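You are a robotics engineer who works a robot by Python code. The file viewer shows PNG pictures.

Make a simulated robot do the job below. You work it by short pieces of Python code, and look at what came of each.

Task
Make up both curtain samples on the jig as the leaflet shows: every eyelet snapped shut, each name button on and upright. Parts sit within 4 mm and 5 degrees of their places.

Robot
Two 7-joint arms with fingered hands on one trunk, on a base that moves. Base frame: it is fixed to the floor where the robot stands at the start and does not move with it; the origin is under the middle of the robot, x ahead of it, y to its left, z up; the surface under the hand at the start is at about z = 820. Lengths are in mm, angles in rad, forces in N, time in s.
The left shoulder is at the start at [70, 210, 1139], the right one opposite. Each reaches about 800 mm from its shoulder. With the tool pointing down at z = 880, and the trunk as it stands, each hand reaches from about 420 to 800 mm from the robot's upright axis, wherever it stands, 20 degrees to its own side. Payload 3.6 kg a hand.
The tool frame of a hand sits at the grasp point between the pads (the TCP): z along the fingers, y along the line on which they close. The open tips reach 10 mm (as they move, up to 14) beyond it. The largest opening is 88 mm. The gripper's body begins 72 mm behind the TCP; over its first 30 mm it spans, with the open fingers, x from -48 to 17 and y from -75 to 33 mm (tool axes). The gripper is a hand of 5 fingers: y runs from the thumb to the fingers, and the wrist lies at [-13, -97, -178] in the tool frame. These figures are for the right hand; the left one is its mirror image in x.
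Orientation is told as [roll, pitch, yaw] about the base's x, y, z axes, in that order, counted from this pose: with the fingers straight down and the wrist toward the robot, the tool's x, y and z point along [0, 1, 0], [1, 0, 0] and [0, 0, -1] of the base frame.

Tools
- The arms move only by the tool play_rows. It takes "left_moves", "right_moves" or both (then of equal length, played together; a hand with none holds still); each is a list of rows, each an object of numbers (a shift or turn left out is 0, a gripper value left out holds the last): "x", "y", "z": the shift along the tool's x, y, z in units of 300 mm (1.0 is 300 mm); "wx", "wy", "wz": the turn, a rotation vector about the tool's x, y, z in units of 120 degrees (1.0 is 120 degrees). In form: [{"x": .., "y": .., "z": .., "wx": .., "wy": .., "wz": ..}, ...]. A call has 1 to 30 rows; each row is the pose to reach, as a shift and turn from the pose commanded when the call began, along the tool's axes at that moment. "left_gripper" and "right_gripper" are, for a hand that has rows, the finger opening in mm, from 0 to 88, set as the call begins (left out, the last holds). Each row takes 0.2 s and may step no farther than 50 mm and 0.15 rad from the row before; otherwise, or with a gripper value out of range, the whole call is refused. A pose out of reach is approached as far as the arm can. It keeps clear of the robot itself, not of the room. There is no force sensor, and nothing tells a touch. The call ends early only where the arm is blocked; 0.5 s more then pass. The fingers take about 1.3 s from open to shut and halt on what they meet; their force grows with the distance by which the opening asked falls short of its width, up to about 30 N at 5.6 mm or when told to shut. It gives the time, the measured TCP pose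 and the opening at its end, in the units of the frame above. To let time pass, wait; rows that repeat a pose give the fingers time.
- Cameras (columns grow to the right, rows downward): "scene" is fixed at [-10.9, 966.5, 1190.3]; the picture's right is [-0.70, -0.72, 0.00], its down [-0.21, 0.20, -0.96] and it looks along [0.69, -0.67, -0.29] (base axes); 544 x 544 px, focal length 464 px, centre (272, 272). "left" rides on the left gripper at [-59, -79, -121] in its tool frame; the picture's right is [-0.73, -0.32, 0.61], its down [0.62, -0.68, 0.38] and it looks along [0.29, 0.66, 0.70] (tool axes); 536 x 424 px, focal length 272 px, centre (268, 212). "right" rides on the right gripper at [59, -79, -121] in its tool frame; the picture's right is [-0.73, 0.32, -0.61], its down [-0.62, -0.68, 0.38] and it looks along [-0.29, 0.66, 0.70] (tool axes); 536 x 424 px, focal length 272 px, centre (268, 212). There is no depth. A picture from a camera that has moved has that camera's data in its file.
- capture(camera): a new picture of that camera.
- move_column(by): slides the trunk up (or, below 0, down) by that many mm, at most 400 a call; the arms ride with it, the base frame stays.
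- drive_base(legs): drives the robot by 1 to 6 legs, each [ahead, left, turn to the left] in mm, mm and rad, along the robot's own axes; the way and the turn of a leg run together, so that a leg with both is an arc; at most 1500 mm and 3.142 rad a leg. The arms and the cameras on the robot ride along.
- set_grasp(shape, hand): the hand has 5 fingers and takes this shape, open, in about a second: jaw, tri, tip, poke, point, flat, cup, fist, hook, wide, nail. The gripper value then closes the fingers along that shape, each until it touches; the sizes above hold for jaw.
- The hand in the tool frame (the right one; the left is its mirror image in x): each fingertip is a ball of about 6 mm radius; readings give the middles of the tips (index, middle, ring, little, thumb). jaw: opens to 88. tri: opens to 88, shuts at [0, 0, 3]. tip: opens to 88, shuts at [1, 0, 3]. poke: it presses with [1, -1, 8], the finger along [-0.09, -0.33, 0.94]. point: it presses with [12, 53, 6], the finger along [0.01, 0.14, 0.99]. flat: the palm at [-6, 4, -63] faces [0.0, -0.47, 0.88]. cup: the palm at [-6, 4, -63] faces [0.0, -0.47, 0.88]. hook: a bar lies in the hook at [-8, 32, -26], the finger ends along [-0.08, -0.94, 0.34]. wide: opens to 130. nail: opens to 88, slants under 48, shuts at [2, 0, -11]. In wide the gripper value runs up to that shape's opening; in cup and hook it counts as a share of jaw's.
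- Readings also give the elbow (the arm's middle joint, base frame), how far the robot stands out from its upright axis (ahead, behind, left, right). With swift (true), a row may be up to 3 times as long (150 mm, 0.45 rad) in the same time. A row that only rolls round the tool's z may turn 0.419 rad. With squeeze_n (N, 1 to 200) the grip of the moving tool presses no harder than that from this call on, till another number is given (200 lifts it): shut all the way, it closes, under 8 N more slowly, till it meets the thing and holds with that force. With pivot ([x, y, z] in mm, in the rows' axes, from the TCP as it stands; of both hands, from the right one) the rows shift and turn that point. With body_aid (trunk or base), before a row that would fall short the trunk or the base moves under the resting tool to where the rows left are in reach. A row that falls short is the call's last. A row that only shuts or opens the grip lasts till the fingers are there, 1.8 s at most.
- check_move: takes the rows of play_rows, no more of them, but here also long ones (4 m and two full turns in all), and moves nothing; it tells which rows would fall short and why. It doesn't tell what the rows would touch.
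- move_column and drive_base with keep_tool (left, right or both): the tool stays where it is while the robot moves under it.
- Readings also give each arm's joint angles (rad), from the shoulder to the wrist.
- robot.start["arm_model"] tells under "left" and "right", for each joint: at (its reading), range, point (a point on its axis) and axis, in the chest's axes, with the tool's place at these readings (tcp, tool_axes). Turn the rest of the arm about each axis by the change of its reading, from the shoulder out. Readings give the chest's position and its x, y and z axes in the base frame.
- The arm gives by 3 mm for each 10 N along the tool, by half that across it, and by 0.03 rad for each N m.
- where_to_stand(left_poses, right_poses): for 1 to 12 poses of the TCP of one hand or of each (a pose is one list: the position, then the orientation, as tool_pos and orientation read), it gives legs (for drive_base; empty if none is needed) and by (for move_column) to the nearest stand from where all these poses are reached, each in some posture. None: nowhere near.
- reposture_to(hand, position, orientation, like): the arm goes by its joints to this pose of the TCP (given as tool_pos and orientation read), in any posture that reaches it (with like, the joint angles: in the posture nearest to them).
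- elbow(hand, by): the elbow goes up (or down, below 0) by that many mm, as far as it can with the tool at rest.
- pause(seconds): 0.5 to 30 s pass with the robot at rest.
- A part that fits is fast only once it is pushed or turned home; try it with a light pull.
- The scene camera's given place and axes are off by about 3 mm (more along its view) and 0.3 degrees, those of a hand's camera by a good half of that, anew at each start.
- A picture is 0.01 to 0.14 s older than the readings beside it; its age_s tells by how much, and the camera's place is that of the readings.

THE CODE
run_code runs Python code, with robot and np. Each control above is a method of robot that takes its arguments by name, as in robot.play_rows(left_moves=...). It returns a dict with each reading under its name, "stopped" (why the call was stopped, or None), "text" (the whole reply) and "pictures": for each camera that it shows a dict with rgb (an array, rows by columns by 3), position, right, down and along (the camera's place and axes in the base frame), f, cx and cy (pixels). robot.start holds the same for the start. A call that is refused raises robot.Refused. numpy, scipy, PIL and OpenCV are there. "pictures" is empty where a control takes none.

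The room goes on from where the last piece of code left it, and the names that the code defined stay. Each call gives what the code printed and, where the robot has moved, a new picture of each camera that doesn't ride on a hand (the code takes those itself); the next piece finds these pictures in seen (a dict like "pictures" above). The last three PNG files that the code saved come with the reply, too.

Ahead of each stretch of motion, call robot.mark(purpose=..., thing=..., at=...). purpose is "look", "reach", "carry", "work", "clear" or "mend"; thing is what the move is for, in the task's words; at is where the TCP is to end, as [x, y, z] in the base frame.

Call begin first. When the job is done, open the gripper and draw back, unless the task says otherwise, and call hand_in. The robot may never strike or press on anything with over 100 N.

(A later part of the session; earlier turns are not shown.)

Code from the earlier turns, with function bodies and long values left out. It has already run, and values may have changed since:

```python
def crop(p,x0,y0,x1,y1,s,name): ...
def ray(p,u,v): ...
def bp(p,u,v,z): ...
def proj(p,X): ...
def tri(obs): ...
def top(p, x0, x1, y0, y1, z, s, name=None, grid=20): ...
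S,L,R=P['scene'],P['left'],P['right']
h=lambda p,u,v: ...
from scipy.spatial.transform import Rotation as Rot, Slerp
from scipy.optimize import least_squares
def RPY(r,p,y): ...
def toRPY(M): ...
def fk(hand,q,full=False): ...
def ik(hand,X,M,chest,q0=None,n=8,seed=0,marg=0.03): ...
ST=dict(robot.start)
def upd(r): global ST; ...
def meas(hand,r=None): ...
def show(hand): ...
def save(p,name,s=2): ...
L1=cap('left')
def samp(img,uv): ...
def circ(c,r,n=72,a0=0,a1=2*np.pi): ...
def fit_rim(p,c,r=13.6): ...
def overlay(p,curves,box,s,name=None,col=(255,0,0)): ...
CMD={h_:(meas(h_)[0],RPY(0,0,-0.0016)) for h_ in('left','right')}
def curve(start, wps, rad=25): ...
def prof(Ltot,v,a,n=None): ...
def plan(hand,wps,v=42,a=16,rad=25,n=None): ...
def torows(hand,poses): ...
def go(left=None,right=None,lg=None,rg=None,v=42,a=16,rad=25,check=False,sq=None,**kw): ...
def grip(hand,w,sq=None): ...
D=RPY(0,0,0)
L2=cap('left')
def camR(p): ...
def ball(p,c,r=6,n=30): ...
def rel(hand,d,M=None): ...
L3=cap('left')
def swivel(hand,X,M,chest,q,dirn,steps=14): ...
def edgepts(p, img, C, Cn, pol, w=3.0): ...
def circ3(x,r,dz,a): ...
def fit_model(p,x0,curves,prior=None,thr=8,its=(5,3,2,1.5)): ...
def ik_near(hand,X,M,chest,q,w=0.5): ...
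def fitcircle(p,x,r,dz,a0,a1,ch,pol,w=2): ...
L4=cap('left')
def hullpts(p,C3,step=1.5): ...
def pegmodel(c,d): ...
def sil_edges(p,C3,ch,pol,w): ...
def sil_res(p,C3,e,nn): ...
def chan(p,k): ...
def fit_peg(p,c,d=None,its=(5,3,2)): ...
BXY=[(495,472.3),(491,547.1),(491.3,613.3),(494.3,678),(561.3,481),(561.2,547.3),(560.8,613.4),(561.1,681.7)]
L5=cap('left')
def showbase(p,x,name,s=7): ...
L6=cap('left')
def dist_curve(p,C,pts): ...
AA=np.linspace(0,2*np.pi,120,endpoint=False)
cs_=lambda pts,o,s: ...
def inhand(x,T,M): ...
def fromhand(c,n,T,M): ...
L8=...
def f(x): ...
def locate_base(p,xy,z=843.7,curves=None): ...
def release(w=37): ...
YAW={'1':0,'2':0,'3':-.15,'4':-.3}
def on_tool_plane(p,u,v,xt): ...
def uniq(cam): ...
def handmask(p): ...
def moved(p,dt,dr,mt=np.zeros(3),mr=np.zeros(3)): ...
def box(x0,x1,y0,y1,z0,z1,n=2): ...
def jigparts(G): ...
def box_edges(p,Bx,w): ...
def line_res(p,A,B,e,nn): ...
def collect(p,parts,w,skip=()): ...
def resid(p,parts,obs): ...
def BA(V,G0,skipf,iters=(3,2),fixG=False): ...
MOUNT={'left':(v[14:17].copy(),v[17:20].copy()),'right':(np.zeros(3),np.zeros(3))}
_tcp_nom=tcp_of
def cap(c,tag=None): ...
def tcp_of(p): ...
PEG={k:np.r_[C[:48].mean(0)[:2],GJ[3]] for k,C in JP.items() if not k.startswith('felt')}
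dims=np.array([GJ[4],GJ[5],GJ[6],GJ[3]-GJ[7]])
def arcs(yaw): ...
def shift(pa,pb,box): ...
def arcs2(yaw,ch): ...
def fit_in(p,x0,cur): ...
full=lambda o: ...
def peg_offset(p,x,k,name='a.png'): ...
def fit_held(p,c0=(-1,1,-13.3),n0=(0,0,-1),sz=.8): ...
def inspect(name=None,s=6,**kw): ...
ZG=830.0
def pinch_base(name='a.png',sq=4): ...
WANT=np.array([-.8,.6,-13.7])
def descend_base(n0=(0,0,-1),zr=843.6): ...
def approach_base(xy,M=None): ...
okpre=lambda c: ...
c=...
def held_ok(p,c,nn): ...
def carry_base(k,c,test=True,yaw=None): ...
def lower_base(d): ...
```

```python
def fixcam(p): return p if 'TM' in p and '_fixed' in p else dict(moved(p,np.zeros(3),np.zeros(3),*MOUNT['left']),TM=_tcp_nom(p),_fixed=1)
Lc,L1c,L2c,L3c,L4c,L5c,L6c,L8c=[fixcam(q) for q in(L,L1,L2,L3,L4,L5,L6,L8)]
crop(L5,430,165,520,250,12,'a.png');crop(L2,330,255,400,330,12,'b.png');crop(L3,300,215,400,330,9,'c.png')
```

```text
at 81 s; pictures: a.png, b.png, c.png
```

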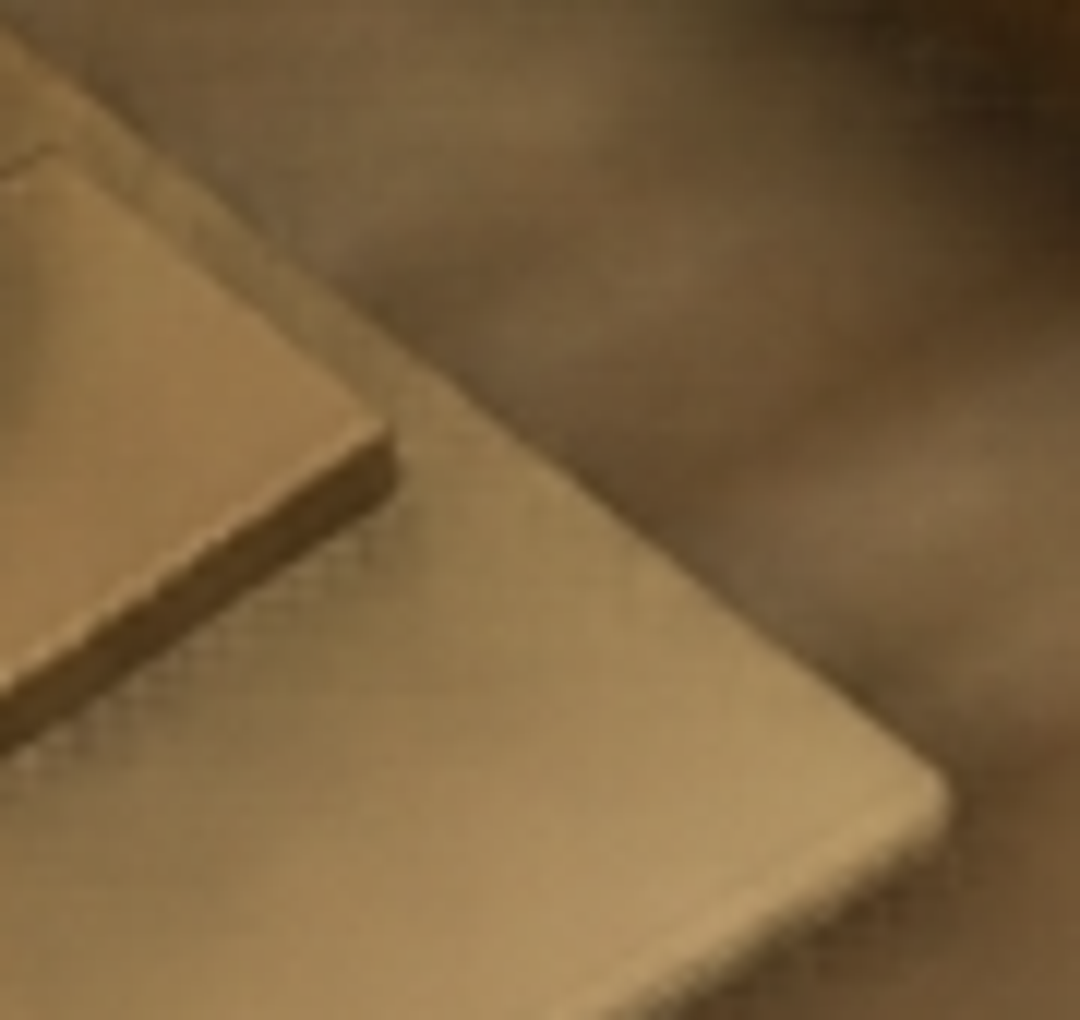

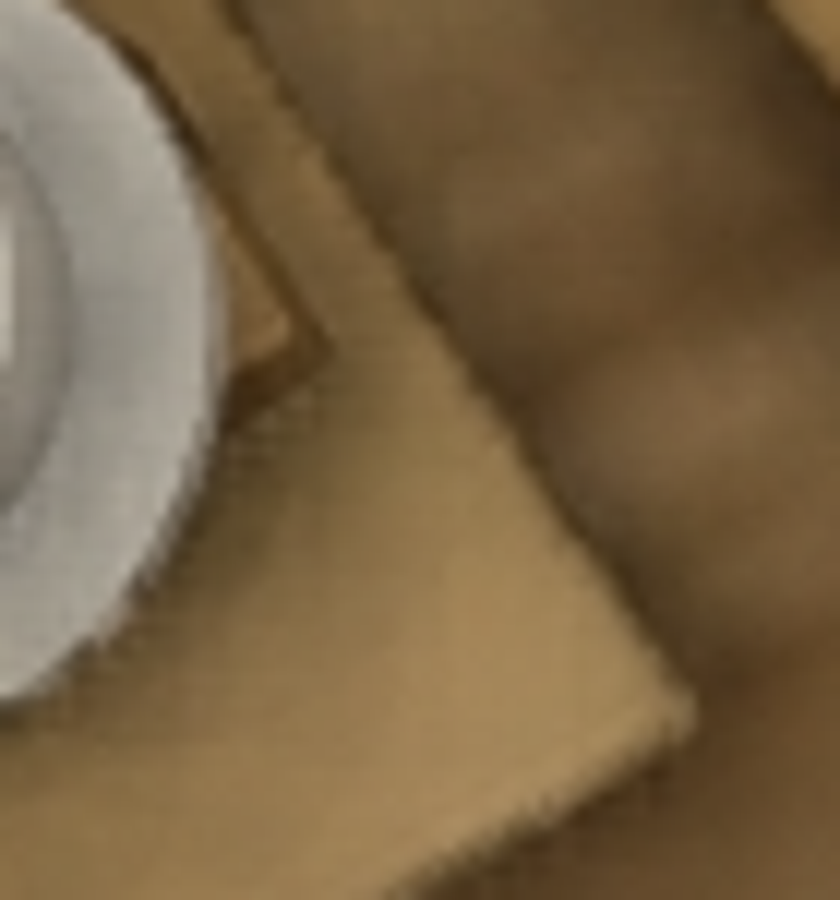

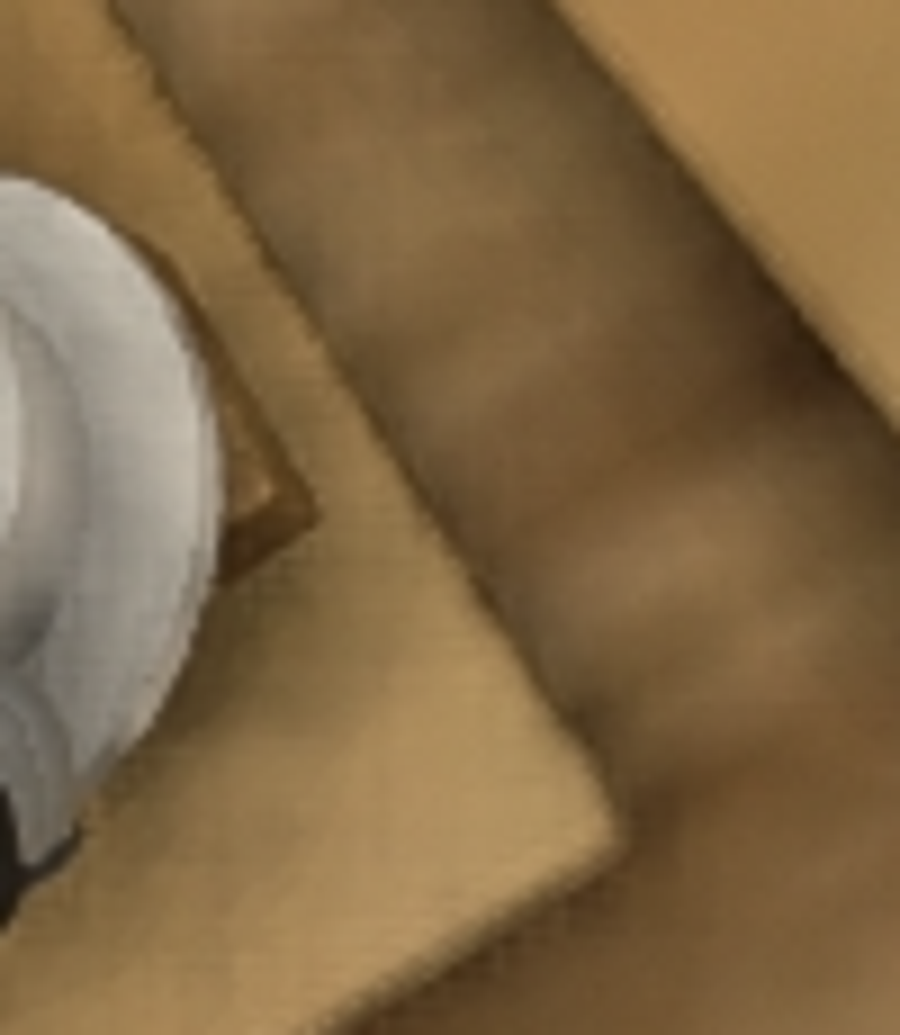

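```python
k=lambda p,o,s,u,v:(p,o[0]+u/s,o[1]+v/s)
A5=lambda u,v:k(L5c,(430,165),12,u,v);A2=lambda u,v:k(L2c,(330,255),12,u,v);A3=lambda u,v:k(L3c,(300,215),9,u,v)
for nm,o in(('rail top',[A5(388,422),A2(296,336),A3(278,497)]),('rail foot',[A5(400,488),A2(333,350),A3(322,520)]),('plate',[A5(935,772),A2(682,703),A3(605,820)])):
    print(nm,tri(o))
for tp,ft in((A5(388,422),A5(400,488)),(A2(296,336),A2(333,350)),(A3(278,497),A3(322,520))):
    X=bp(*tp,833);o,d=ray(*ft);s_=np.linalg.lstsq(d[:2,None],(X-o)[:2],rcond=None)[0][0];print('height',833-(o+s_*d)[2])
S8=cap('scene');crop(S8,120,325,300,420,7,'a.png');p=cap('left');save(p,'b.png')
```

```text
rail top (array([481.297, 450.231, 831.64 ]), [array([-0.8, -0.9]), array([ 0.4, -0. ]), array([0.2, 1. ])])
rail foot (array([481.753, 450.494, 824.454]), [array([-1.4, -1.5]), array([0.8, 0.6]), array([0.3, 1. ])])
plate (array([458.293, 445.401, 823.716]), [array([-0.5, -0.6]), array([-0.1, -0.4]), array([0.5, 1.1])])
height 7.466497612391208
height 4.985530678265832
height 6.063380482262346
at 81 s; pictures: a.png, b.png
```

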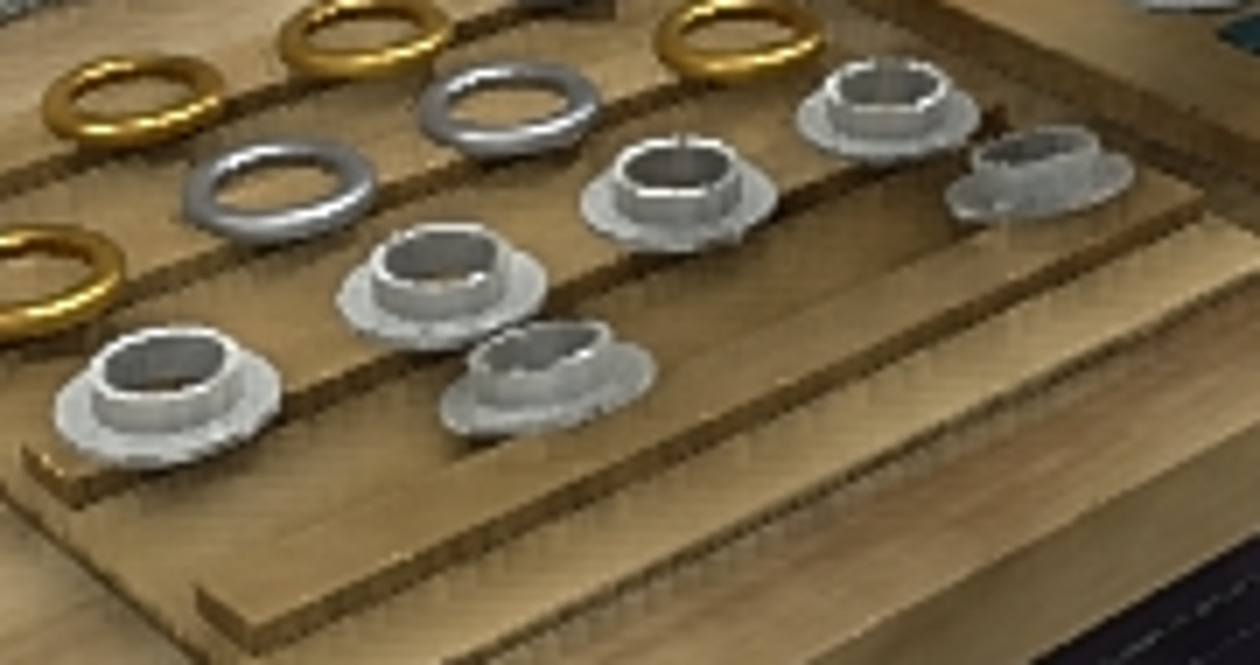

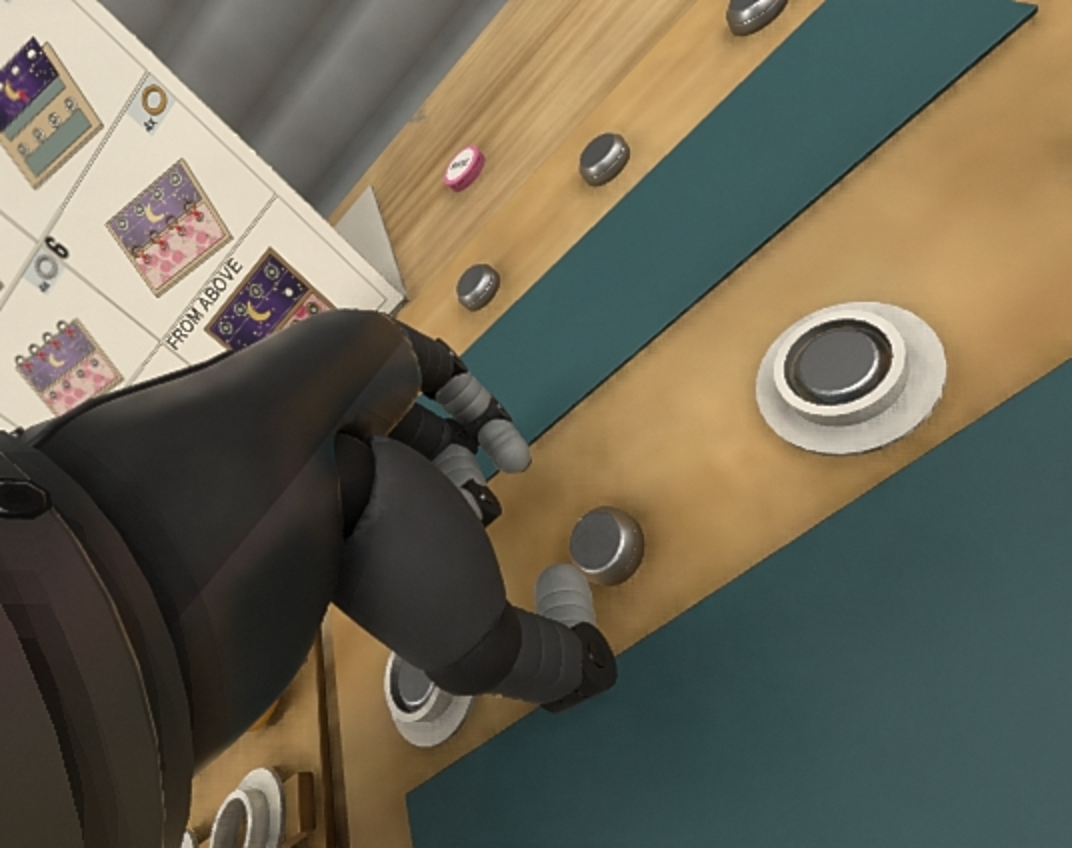

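```python
WANT=np.array([-.8,.6,-15.0])
def descend_base(n0=(0,0,-1),zr=843.6):
    M=CMD['left'][1];dz=CMD['left'][0][2]-zr
    p,x,c,nn=inspect('b.png',c0=(-.8,.6,dz),n0=n0,sz=.5,s=4)
    d=M@(c-WANT);print('move',d);assert p['score']>100 and np.abs(d[:2]).max()<5 and abs(d[2]+dz+15)<2
    go(left=[rel('left',(d[0],d[1],-20)),rel('left',d)],v=14,a=8)
    p,x,c,nn=inspect(c0=WANT);return c
def approach_base(xy,M=None,lg=None):
    M=D if M is None else M
    robot.mark(purpose='reach',thing='white eyelet base',at=[xy[0],xy[1],829])
    tg=np.r_[np.array(xy)-(M@[-.8,.6,0])[:2],866]
    w=[((*CMD['left'][0][:2],868),CMD['left'][1])] if CMD['left'][0][2]<855 else []
    go(left=w+[(tg,M)],v=44,a=16,lg=lg)
    return descend_base()
okpre=lambda c:abs(c[1]-.7)<1.6 and abs(c[0]+.8)<1.4 and -16.2<c[2]<-14.2
def sides(c,nn):
    f=ST['left_fingertips'];top=c[2]+8.1
    a=top+23*nn[1]-f[0][2];b=top-23*nn[1]-f[4][2];print('flange top below tip centres: index %.1f thumb %.1f; index side z %.1f'%(a,b,top+23*nn[1]),'radial',round(f[0][1]-c[1],1),round(c[1]-f[4][1],1))
    return top+23*nn[1]
def pinch_base(name='a.png',sq=5):
    grip('left',34,sq=sq);p,x,c,nn=inspect(name,c0=WANT);sides(c,nn);return c,nn
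c=approach_base(BXY[7],lg=47)
if okpre(c): c,nn=pinch_base()
```

```text
left n 12 at [560.2 681.6 866.6] err [-0.3 -0.9  0.6] [ 0.    -0.001  0.001] w 47.1 t 85.1
base [561.384 682.199 844.839   0.005  -0.006] fit 0.13 122 score 224 in tool [ 0.058 -0.965 22.168] [-0.005 -0.003 -1.   ]
move [ -1.565   0.858 -37.168]
left n 5 at [557.8 683.1 829.3] err [-1.1 -0.3  0.5] [ 0.    -0.002  0.001] w 47.1 t 86.5
base [559.939 681.763 843.837   0.007  -0.   ] fit 0.11 108 score 151 in tool [ -1.368   0.43  -15.009] [-0.005  0.001 -1.   ]
left w 40.6 [[-1.0, 26.1, -11.4], [7.6, -3.3, -45.3], [21.1, -5.6, -51.1], [30.3, -6.7, -56.4], [-1.1, -26.6, -11.5]] [556.5, 683.3, 831.0] t 87.8
base [559.898 680.652 843.966   0.009   0.005] fit 0.13 112 score 175 in tool [ -2.229   0.688 -14.537] [-0.006  0.007 -1.   ]
flange top below tip centres: index 5.1 thumb 4.9; index side z -6.3 radial 25.4 27.3
at 88 s; pictures: scene, b.png, a.png
```

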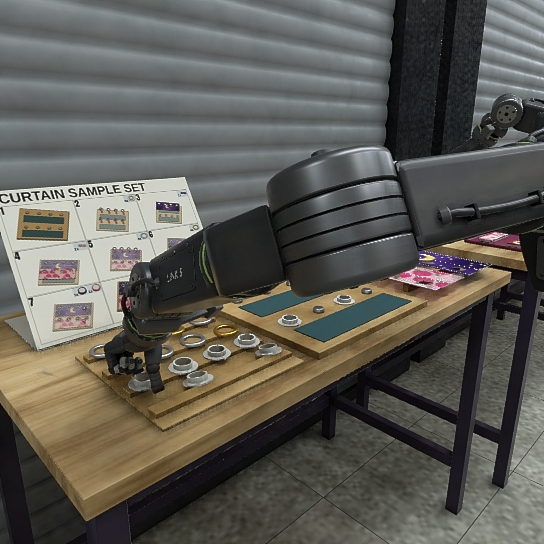

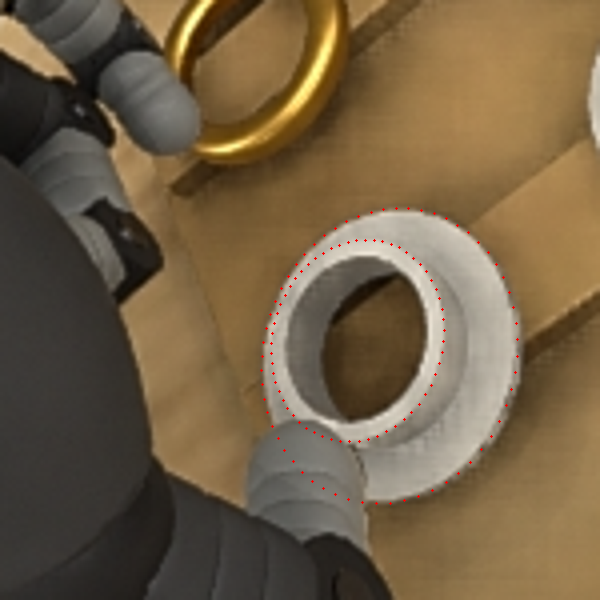

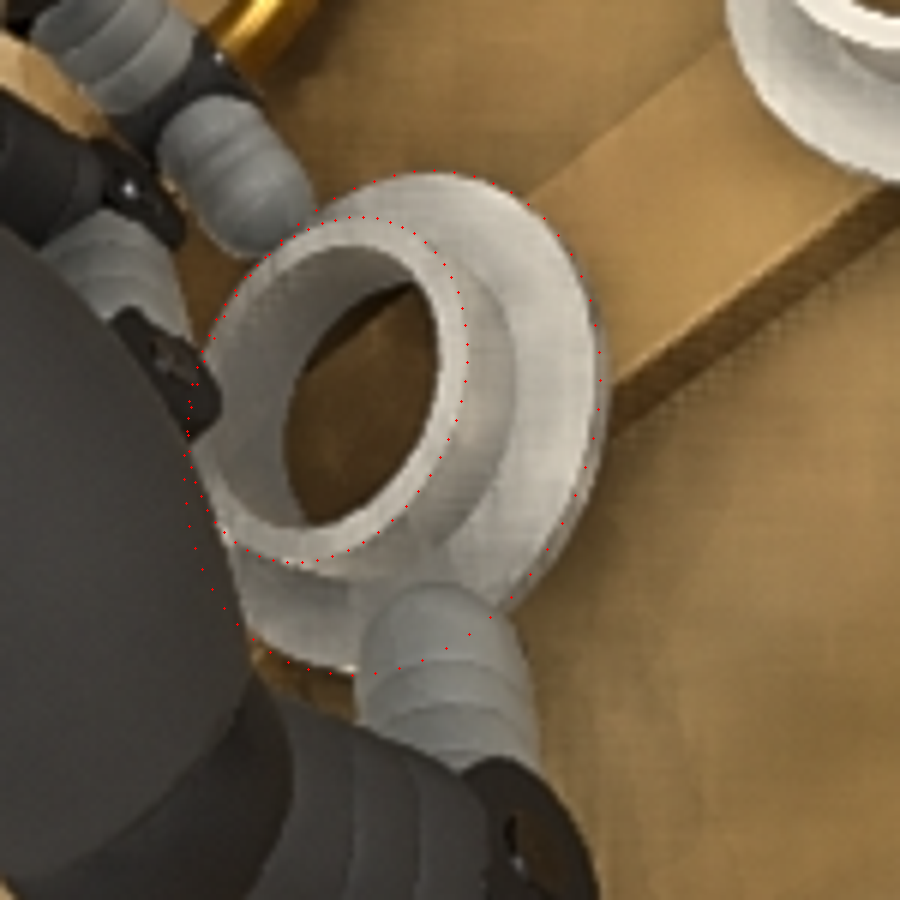

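```python
robot.mark(purpose='carry',thing='white eyelet base',at=[730,363,833])
go(left=[rel('left',(0,0,5))],v=5,a=5)
Q=[]
for i in range(3):
    p,x,c,nn=inspect('abc'[i]+'.png',c0=c,s=5);sides(c,nn);Q.append(p);print(ST['left_grip_width'],ST['left_fingertips'][0],ST['left_fingertips'][4])
    if i:print('   px: index',shift(Q[-2],p,(240,206,258,226))[0],'thumb',shift(Q[-2],p,(273,298,295,315))[0],'base',shift(Q[-2],p,(275,235,298,275))[0])
    if i<2:upd(robot.pause(seconds=1.5))
```

```text
left n 2 at [559.2 683.  833.7] err [ 0.3 -0.4 -0.1] [ 0.    -0.001  0.001] w 40.3 t 88.7
base [559.564 680.641 848.559  -0.004   0.016] fit 0.13 112 score 151 in tool [ -2.496   0.73  -14.514] [ 0.004  0.017 -1.   ]
flange top below tip centres: index 5.4 thumb 4.7; index side z -6.0 radial 25.4 27.3
40.3 [-1.0, 26.1, -11.4] [-1.1, -26.6, -11.5]
base [559.774 680.704 848.735  -0.005   0.018] fit 0.12 112 score 146 in tool [ -2.521   0.682 -14.553] [ 0.005  0.019 -1.   ]
flange top below tip centres: index 5.4 thumb 4.6; index side z -6.0 radial 25.4 27.3
40.3 [-1.0, 26.1, -11.4] [-1.1, -26.6, -11.5]
   px: index [-0.022  0.007] thumb [ 0.022 -0.013] base [ 0.008 -0.   ]
base [559.704 680.643 848.843  -0.004   0.018] fit 0.12 112 score 146 in tool [ -2.58    0.614 -14.663] [ 0.004  0.019 -1.   ]
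flange top below tip centres: index 5.3 thumb 4.5; index side z -6.1 radial 25.5 27.2
40.3 [-1.0, 26.1, -11.4] [-1.1, -26.6, -11.5]
   px: index [-0.013  0.007] thumb [-0.026  0.004] base [ 0.012 -0.024]
at 92 s; pictures: scene, a.png, b.png, c.png
```

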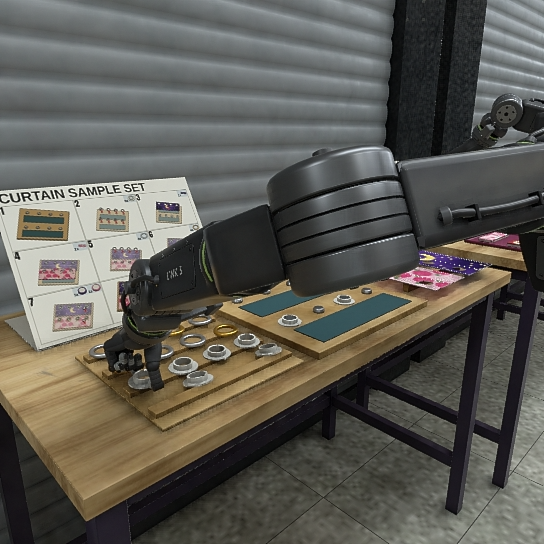

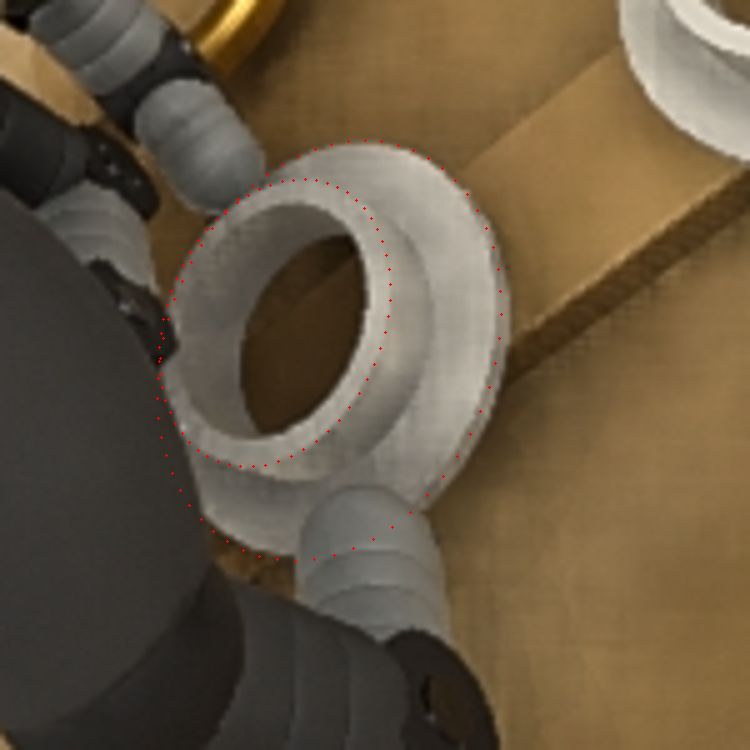

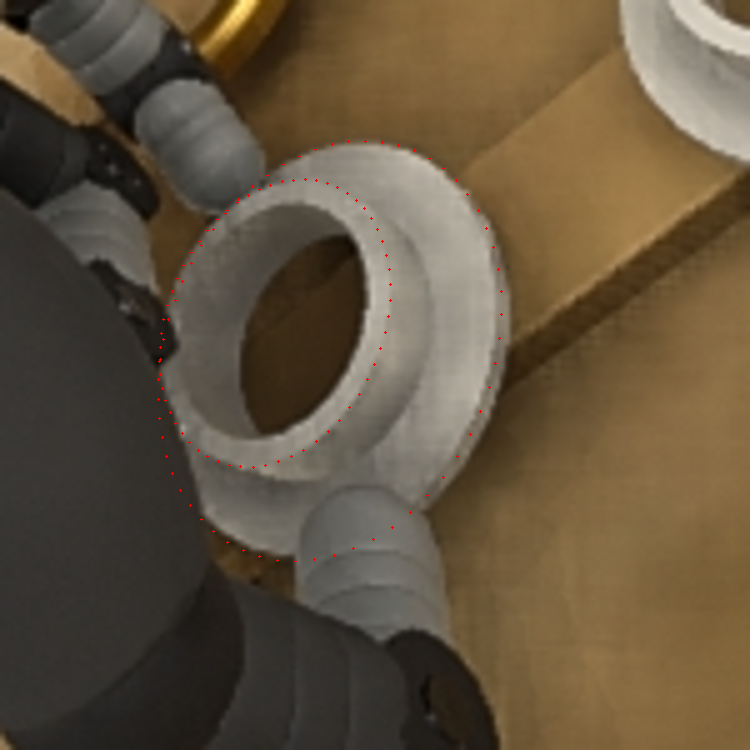

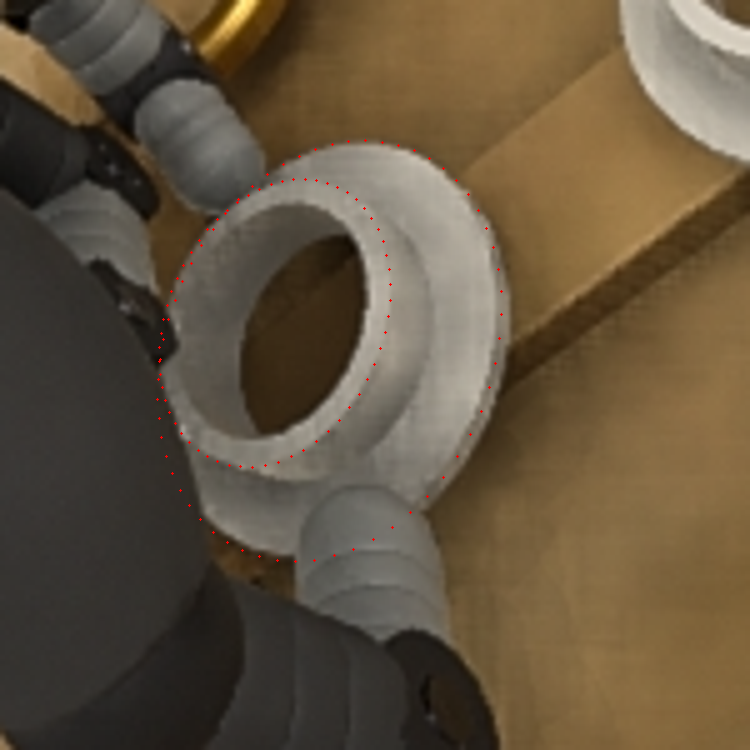

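```python
def held_ok(p,c,nn): return ST['left_grip_width']>38 and p['score']>90 and abs(c[2]+14)<2.5 and nn[2]<-.99
def carry_base(k,c,yaw=None,v=22,a=6):
    M=RPY(0,0,YAW[k[1]] if yaw is None else yaw);Xt=np.r_[PEG[k][:2]-(M@c)[:2],862]
    robot.mark(purpose='carry',thing='white eyelet base',at=[Xt[0],Xt[1],832.5])
    go(left=[((*CMD['left'][0][:2],864),CMD['left'][1]),(Xt,M)],v=v,a=a)
    p,x,c2,nn=inspect(c0=c,sz=.4);sides(c2,nn)
    assert held_ok(p,c2,nn),'hold'
    return p,peg_offset(p,x,k)
p,d=carry_base('B1',c);show('left');print(shift(Q[-1],p,(275,235,290,275)));save(p,'b.png')
```

```text
left n 22 at [728.6 364.8 862.3] err [-0.8 -1.1  0.3] [ 0.002 -0.001  0.001] w 40.3 t 97.0
base [730.082 362.014 877.522  -0.024   0.025] fit 0.2 89 score 101 in tool [ -2.584   0.587 -14.695] [ 0.028  0.026 -0.999]
flange top below tip centres: index 5.4 thumb 4.2; index side z -6.0 radial 25.5 26.4
B1 [-0.686  0.728  0.   ] 0.05 37
offset [-0.506  2.254] nominal [0.18  1.526]
left [728.6, 364.8, 862.3] [0.002, -0.001, 0.001] w 40.3 q [1.492, 0.616, -1.775, 1.374, 0.99, -0.899, 1.033] elb [406.3, 553.8, 1117.4] chest [74.9, 188.4, 1142.5] t 97.0
(array([-0.434,  0.005]), 0.975)
at 97 s; pictures: scene, a.png, b.png
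```

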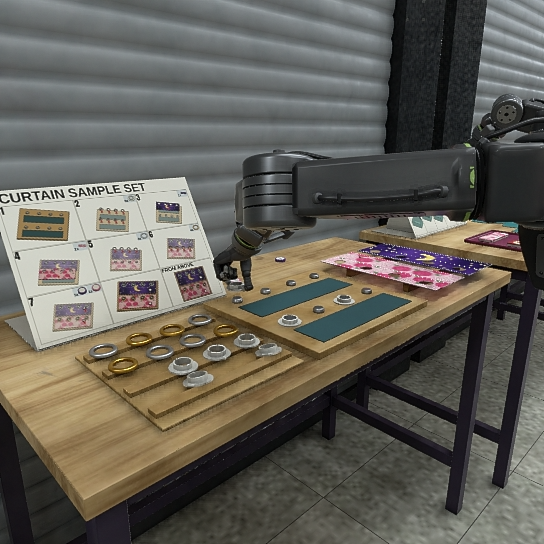

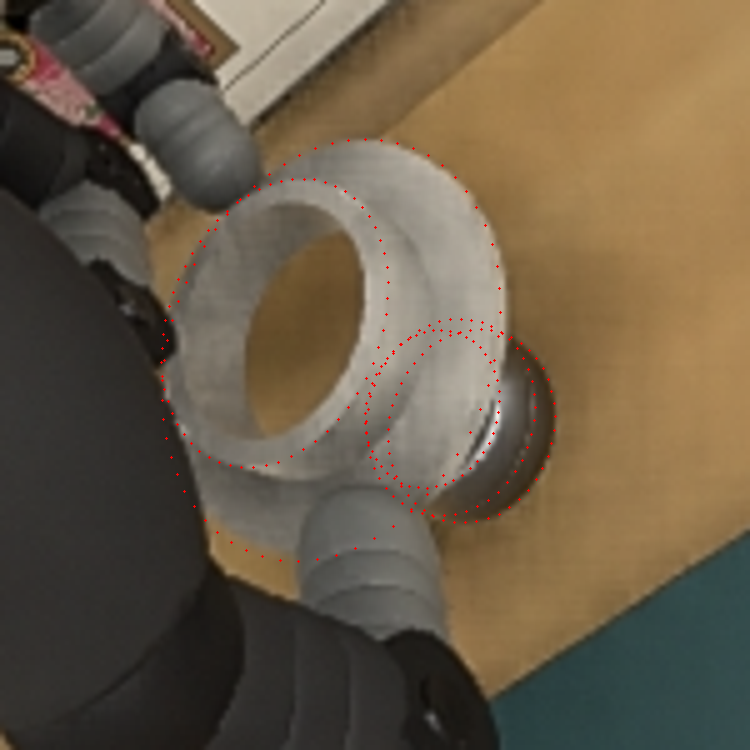

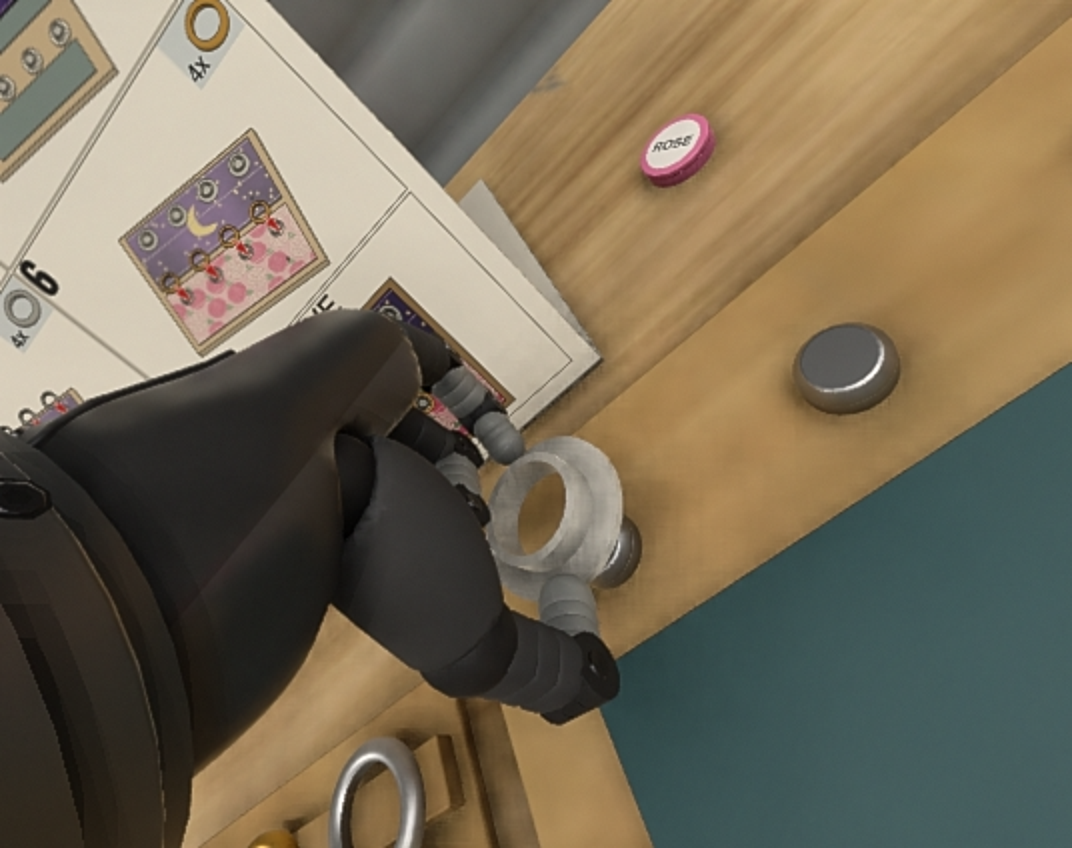

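```python
def lower_base(d,c):
    go(left=[rel('left',(d[0],d[1],-14)),rel('left',(d[0],d[1],832.3-CMD['left'][0][2]))],v=13,a=7)
    p,x,c2,nn=inspect('c.png',s=5,c0=c);return held_ok(p,c2,nn) and x[2]<849.5
def peg_offset(p,x,k,name='a.png'):
    cc,r_,e,n_=fit_peg(p,PEG[k]);print(k,cc-PEG[k],round(r_,2),len(e))
    bore=x[:3]-10.8*Rot.from_rotvec([x[3],x[4],0]).apply([0,0,1])
    w=.6 if (r_<.3 and np.abs(cc-PEG[k]).max()<2.5) else 0
    d=w*cc[:2]+(1-w)*PEG[k][:2]-bore[:2];print('offset',d)
    if name:overlay(p,[pegmodel(cc,dims),circ3(x,15.5,0,AA[::2]),circ3(x,23.3,-8.1,AA[::2])],(210,190,360,340),4,name)
    return d
if lower_base(np.array([-.2,1.9]),c):
    release(47)
    c=approach_base(BXY[5])
    if okpre(c): c,nn=pinch_base()
```

```text
left n 4 at [728.5 368.  831.2] err [-0.7  0.2 -1.1] [ 0.002 -0.001  0.001] w 39.7 t 98.3
base [730.542 363.946 846.     -0.021   0.017] fit 0.16 117 score 111 in tool [ -4.326   0.624 -14.147] [ 0.025  0.017 -1.   ]
left w 46.4 [[-0.8, 29.0, -11.1], [6.0, -3.0, -44.1], [20.8, -5.4, -51.0], [31.2, -6.0, -57.1], [-0.2, -30.3, -10.5]] [728.9, 367.9, 833.1] t 99.5
left n 9 at [560.  548.1 867.4] err [-0.6  0.   1.4] [-0.    -0.002  0.   ] w 47.6 t 101.7
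base [560.189 546.236 844.663   0.007  -0.011] fit 0.11 121 score 216 in tool [-0.478 -1.176 22.169] [-0.009 -0.007 -1.   ]
move [ -1.776   0.322 -37.169]
left n 5 at [557.6 548.9 828.8] err [-1.2  0.5 -0. ] [ 0.    -0.001  0.001] w 47.6 t 103.8
base [560.003 546.68  844.78    0.011  -0.001] fit 0.13 107 score 154 in tool [ -0.795   1.066 -15.548] [-0.008  0.001 -1.   ]
left w 40.4 [[-0.5, 25.6, -10.1], [7.5, -3.0, -45.4], [20.8, -6.0, -50.5], [29.5, -6.9, -56.4], [0.6, -26.8, -10.5]] [558.8, 547.9, 829.2] t 105.1
base [559.477 546.914 844.829   0.008   0.002] fit 0.11 104 score 142 in tool [ -0.65    0.337 -14.71 ] [-0.006  0.002 -1.   ]
flange top below tip centres: index 3.5 thumb 3.9; index side z -6.6 radial 25.3 27.1
at 105 s; pictures: scene, c.png, b.png, a.png
```

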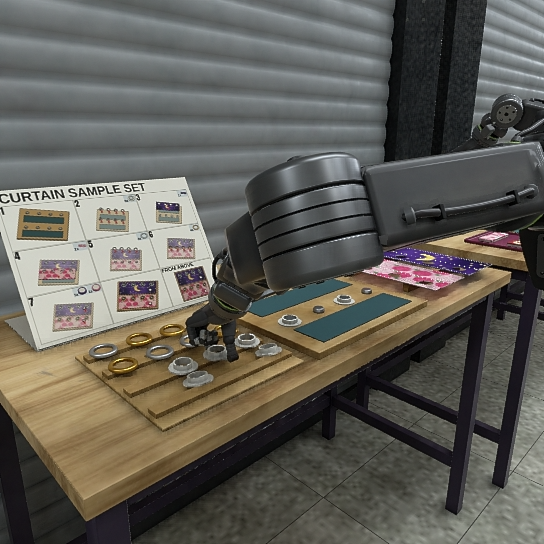

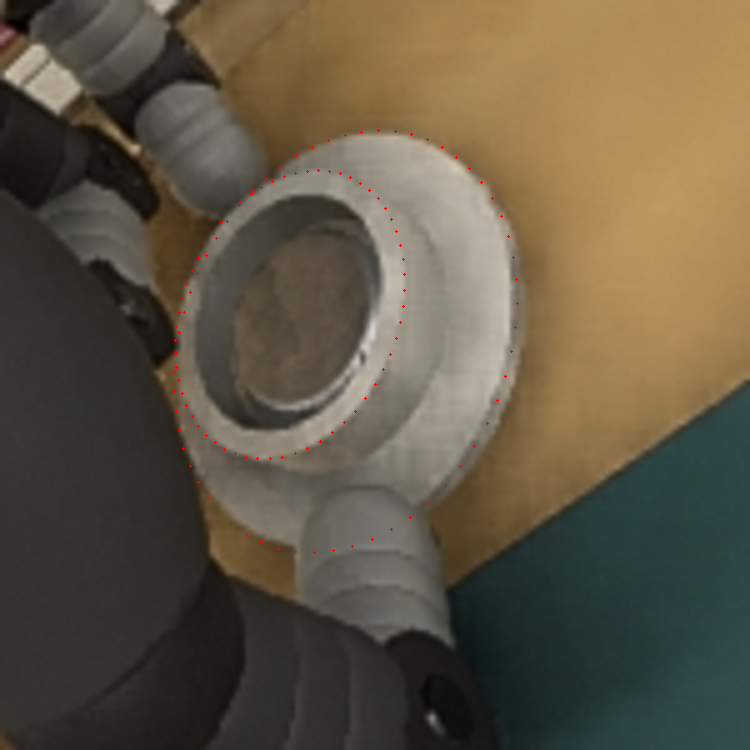

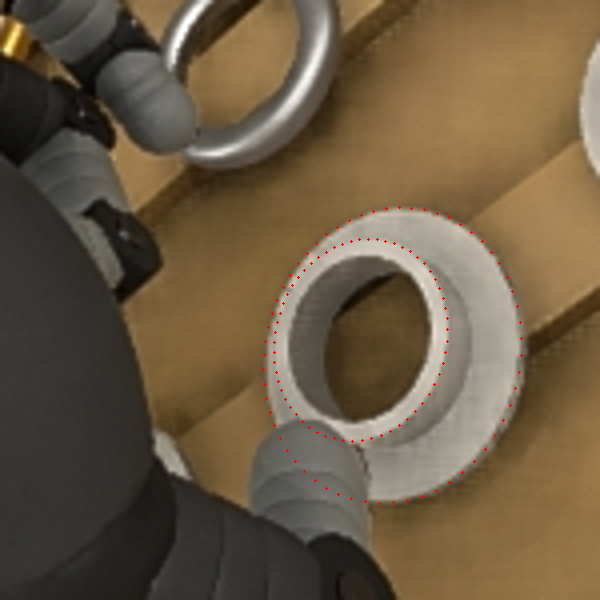

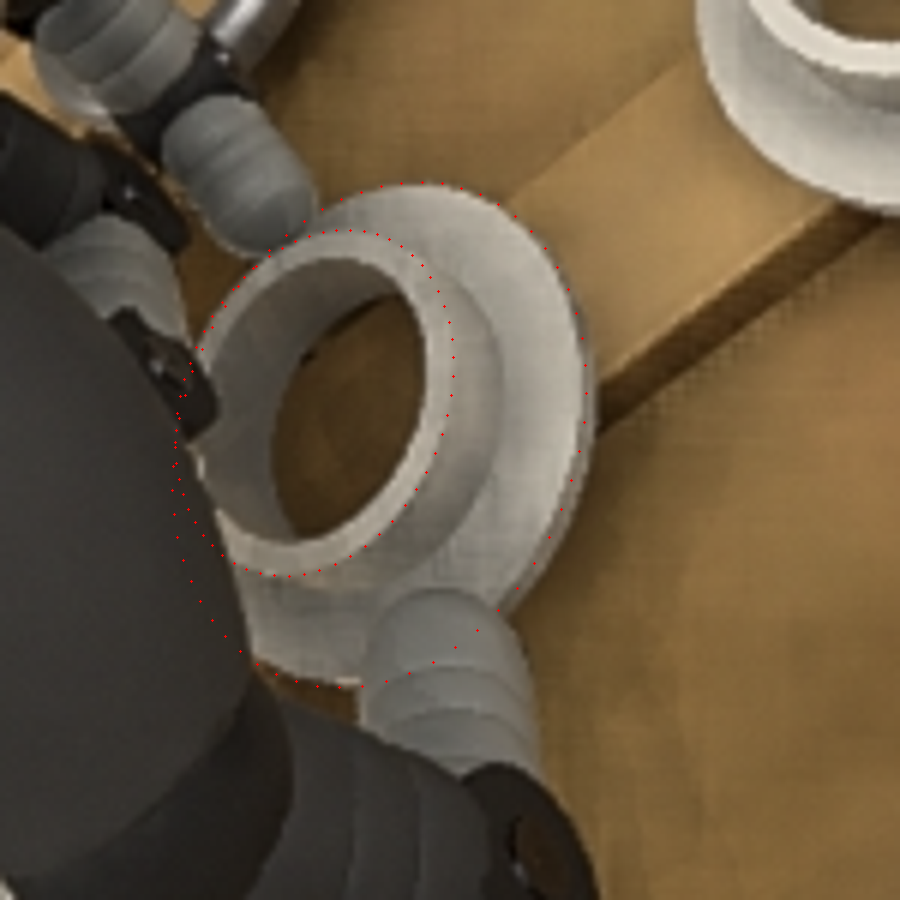

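```python
def cycle(k,c,nxt=None,**kw):
    p,d=carry_base(k,c,**kw);assert np.abs(d).max()<4
    assert lower_base(d*.7,c),'seat'
    release(47)
    if nxt is not None:
        c=approach_base(nxt);assert okpre(c),'pre';return pinch_base()
c,nn=cycle('B2',c,BXY[4] if False else None)
```

```text
left n 20 at [729.4 278.8 860.9] err [-0.5 -0.1 -1.1] [ 0.002 -0.001  0.001] w 39.8 t 109.6
base [730.881 278.165 877.661  -0.004   0.006] fit 0.19 87 score 95 in tool [ -1.172  -0.277 -14.64 ] [ 0.008  0.007 -1.   ]
flange top below tip centres: index 4.7 thumb 4.2; index side z -6.4 radial 25.7 27.1
B2 [0.862 1.378 0.   ] 0.2 39
offset [-0.101  0.944]
left n 4 at [730.  279.3 834.7] err [ 0.2 -0.2  2.4] [ 0.    -0.002  0.001] w 39.8 t 111.0
base [729.539 275.209 850.742   0.202   0.015] fit 0.17 115 score 176 in tool [ -2.876  -0.089 -14.674] [-0.198  0.017 -0.98 ]
Traceback (most recent call last):
  File "code55", line 7, in <module>
    c,nn=cycle('B2',c,BXY[4] if False else None)
         ~~~~~^^^^^^^^^^^^^^^^^^^^^^^^^^^^^^^^^^
  File "code55", line 3, in cycle
    assert lower_base(d*.7,c),'seat'
           ~~~~~~~~~~^^^^^^^^
AssertionError: seat
at 111 s; pictures: scene, a.png, c.png
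```

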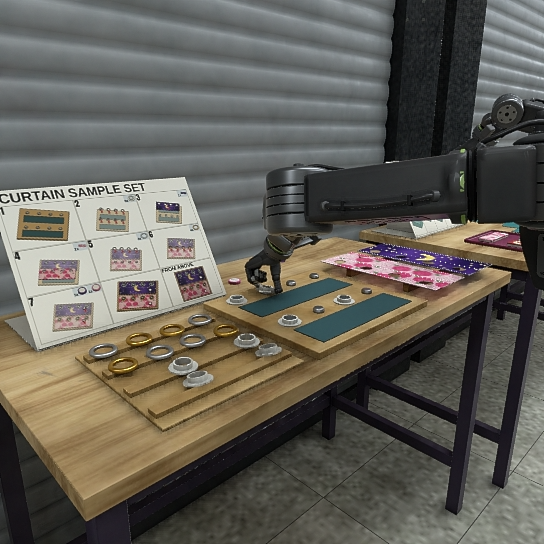

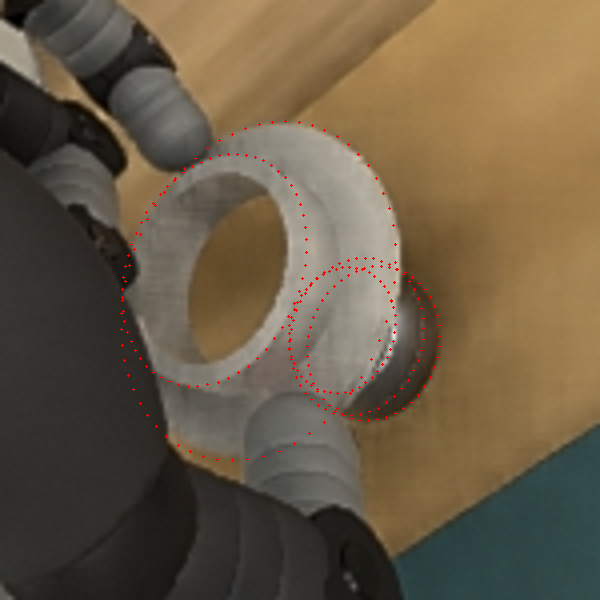

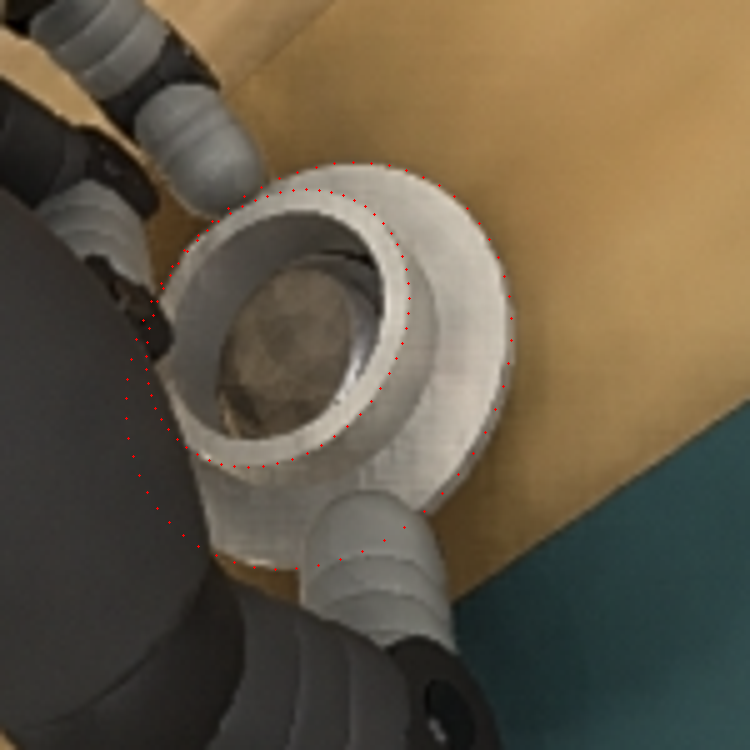

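```python
p=cap('left');x,c,nn,_=fit_held(p,c0=(-2.9,0,-14.6),n0=(-.2,0,-1))
def circle_on(p,pts,z,r=None):
    Pw=np.array([bp(p,u,v,z) for u,v in pts]);s=least_squares(lambda a:np.hypot(Pw[:,0]-a[0],Pw[:,1]-a[1])-(r or a[2]),[*Pw[:,:2].mean(0),10]);return s.x,s.fun
crop(p,240,225,300,285,16,'a.png')
overlay(p,[pegmodel(PEG['B2'],dims),circ3(x,12.7,-10.8,AA)],(240,225,300,285),16,'b.png')
n_=Rot.from_rotvec([x[3],x[4],0]).apply([0,0,1]);print('bore bottom',x[:3]-10.8*n_,PEG['B2'])
for k in('B3','B4'):
    cc,r_,e,_=fit_peg(p,PEG[k]);print(k,cc-PEG[k],r_)
```

```text
base [729.619 275.255 850.647   0.202   0.013] fit 0.17 115 score 178 in tool [ -2.831  -0.01  -14.579] [-0.199  0.015 -0.98 ]
bore bottom [729.479 277.424 840.068] [730.2   278.235 843.834]
B3 [-0.362  0.184  0.   ] 0.21709181026784563
numpy/_core/fromnumeric.py:3860: RuntimeWarning: Mean of empty slice.
  return _methods._mean(a, axis=axis, dtype=dtype,
numpy/_core/_methods.py:144: RuntimeWarning: invalid value encountered in scalar divide
  ret = ret.dtype.type(ret / rcount)
B4 [0. 0. 0.] nan
at 111 s; pictures: a.png, b.png
```

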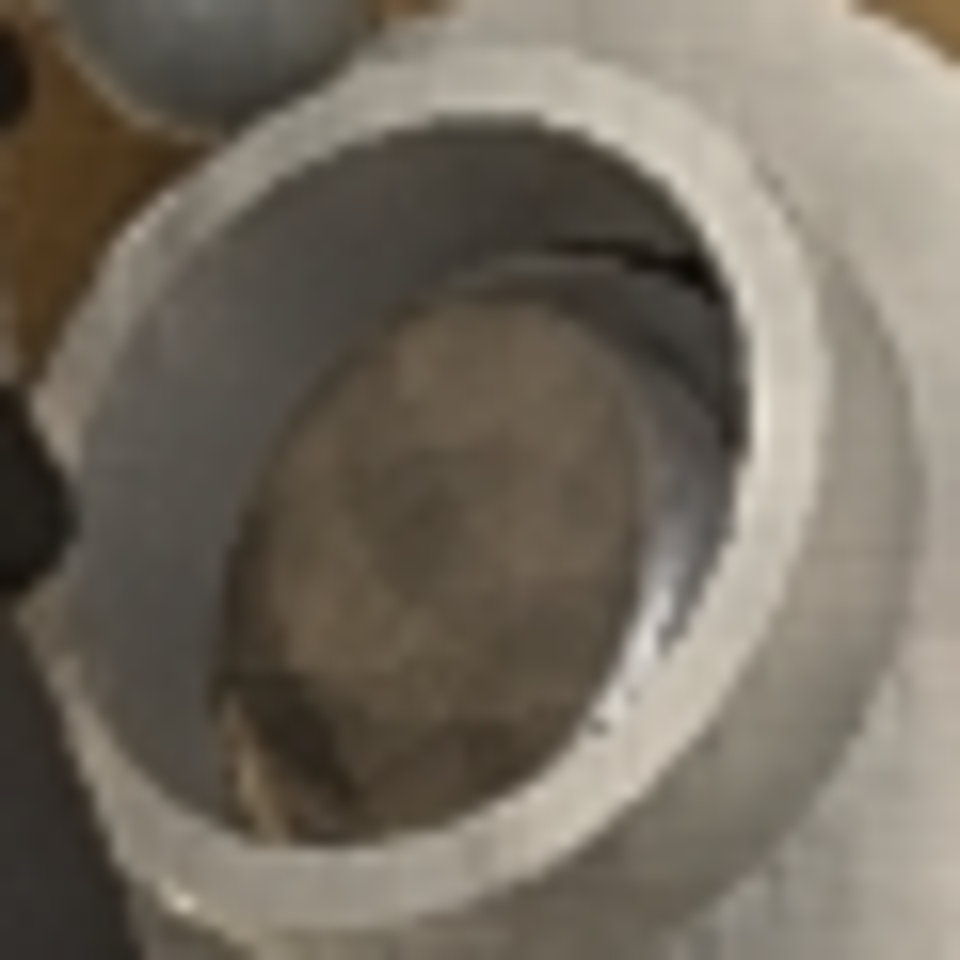

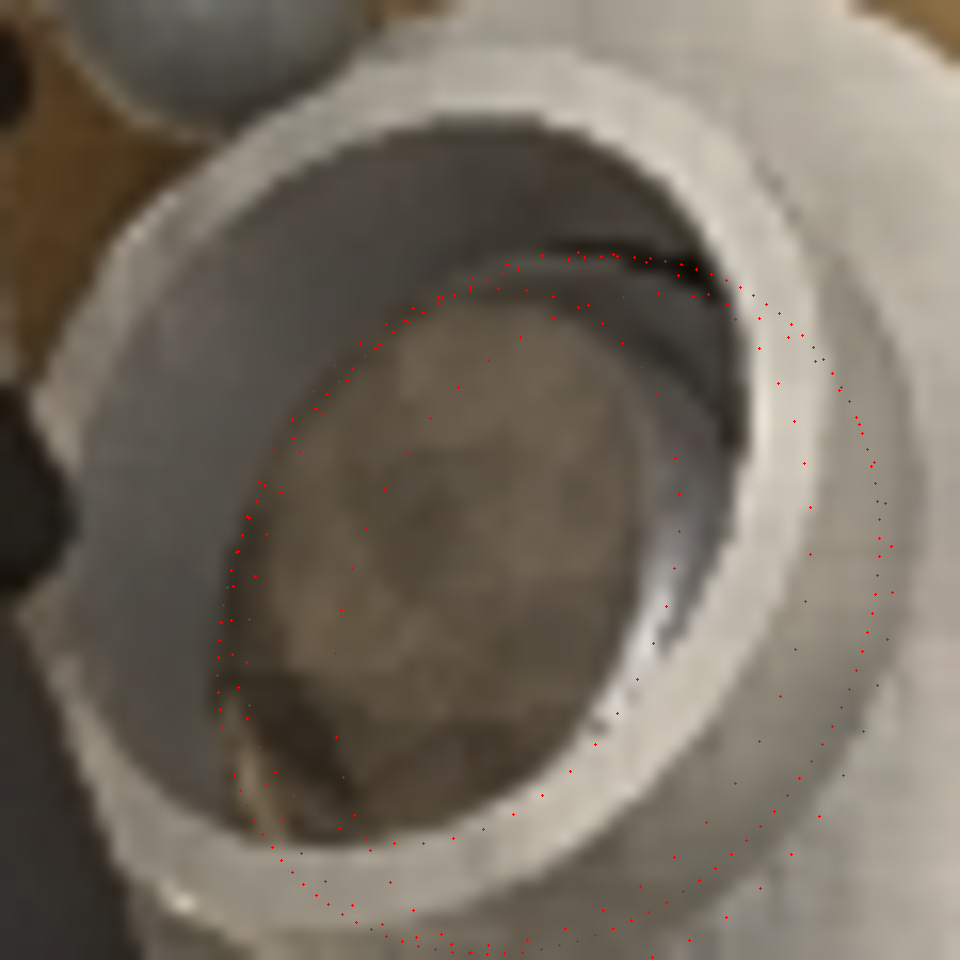

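```python
robot.mark(purpose='mend',thing='white eyelet base caught on its peg',at=[730,281,832.5])
go(left=[rel('left',(0.3,1.6,0.5))],v=5,a=5)
p,x,c2,nn=inspect('c.png',s=5,c0=(-1.5,0,-14.6),n0=(-.08,0,-1))
```

```text
left n 1 at [730.3 280.2 832.1] err [ 0.2 -0.9 -0.7] [ 0.    -0.001  0.001] w 39.3 t 111.7
base [729.608 278.392 845.842   0.011   0.001] fit 0.16 121 score 123 in tool [ -1.598  -0.547 -14.299] [-0.009  0.001 -1.   ]
at 112 s; pictures: scene, c.png
```

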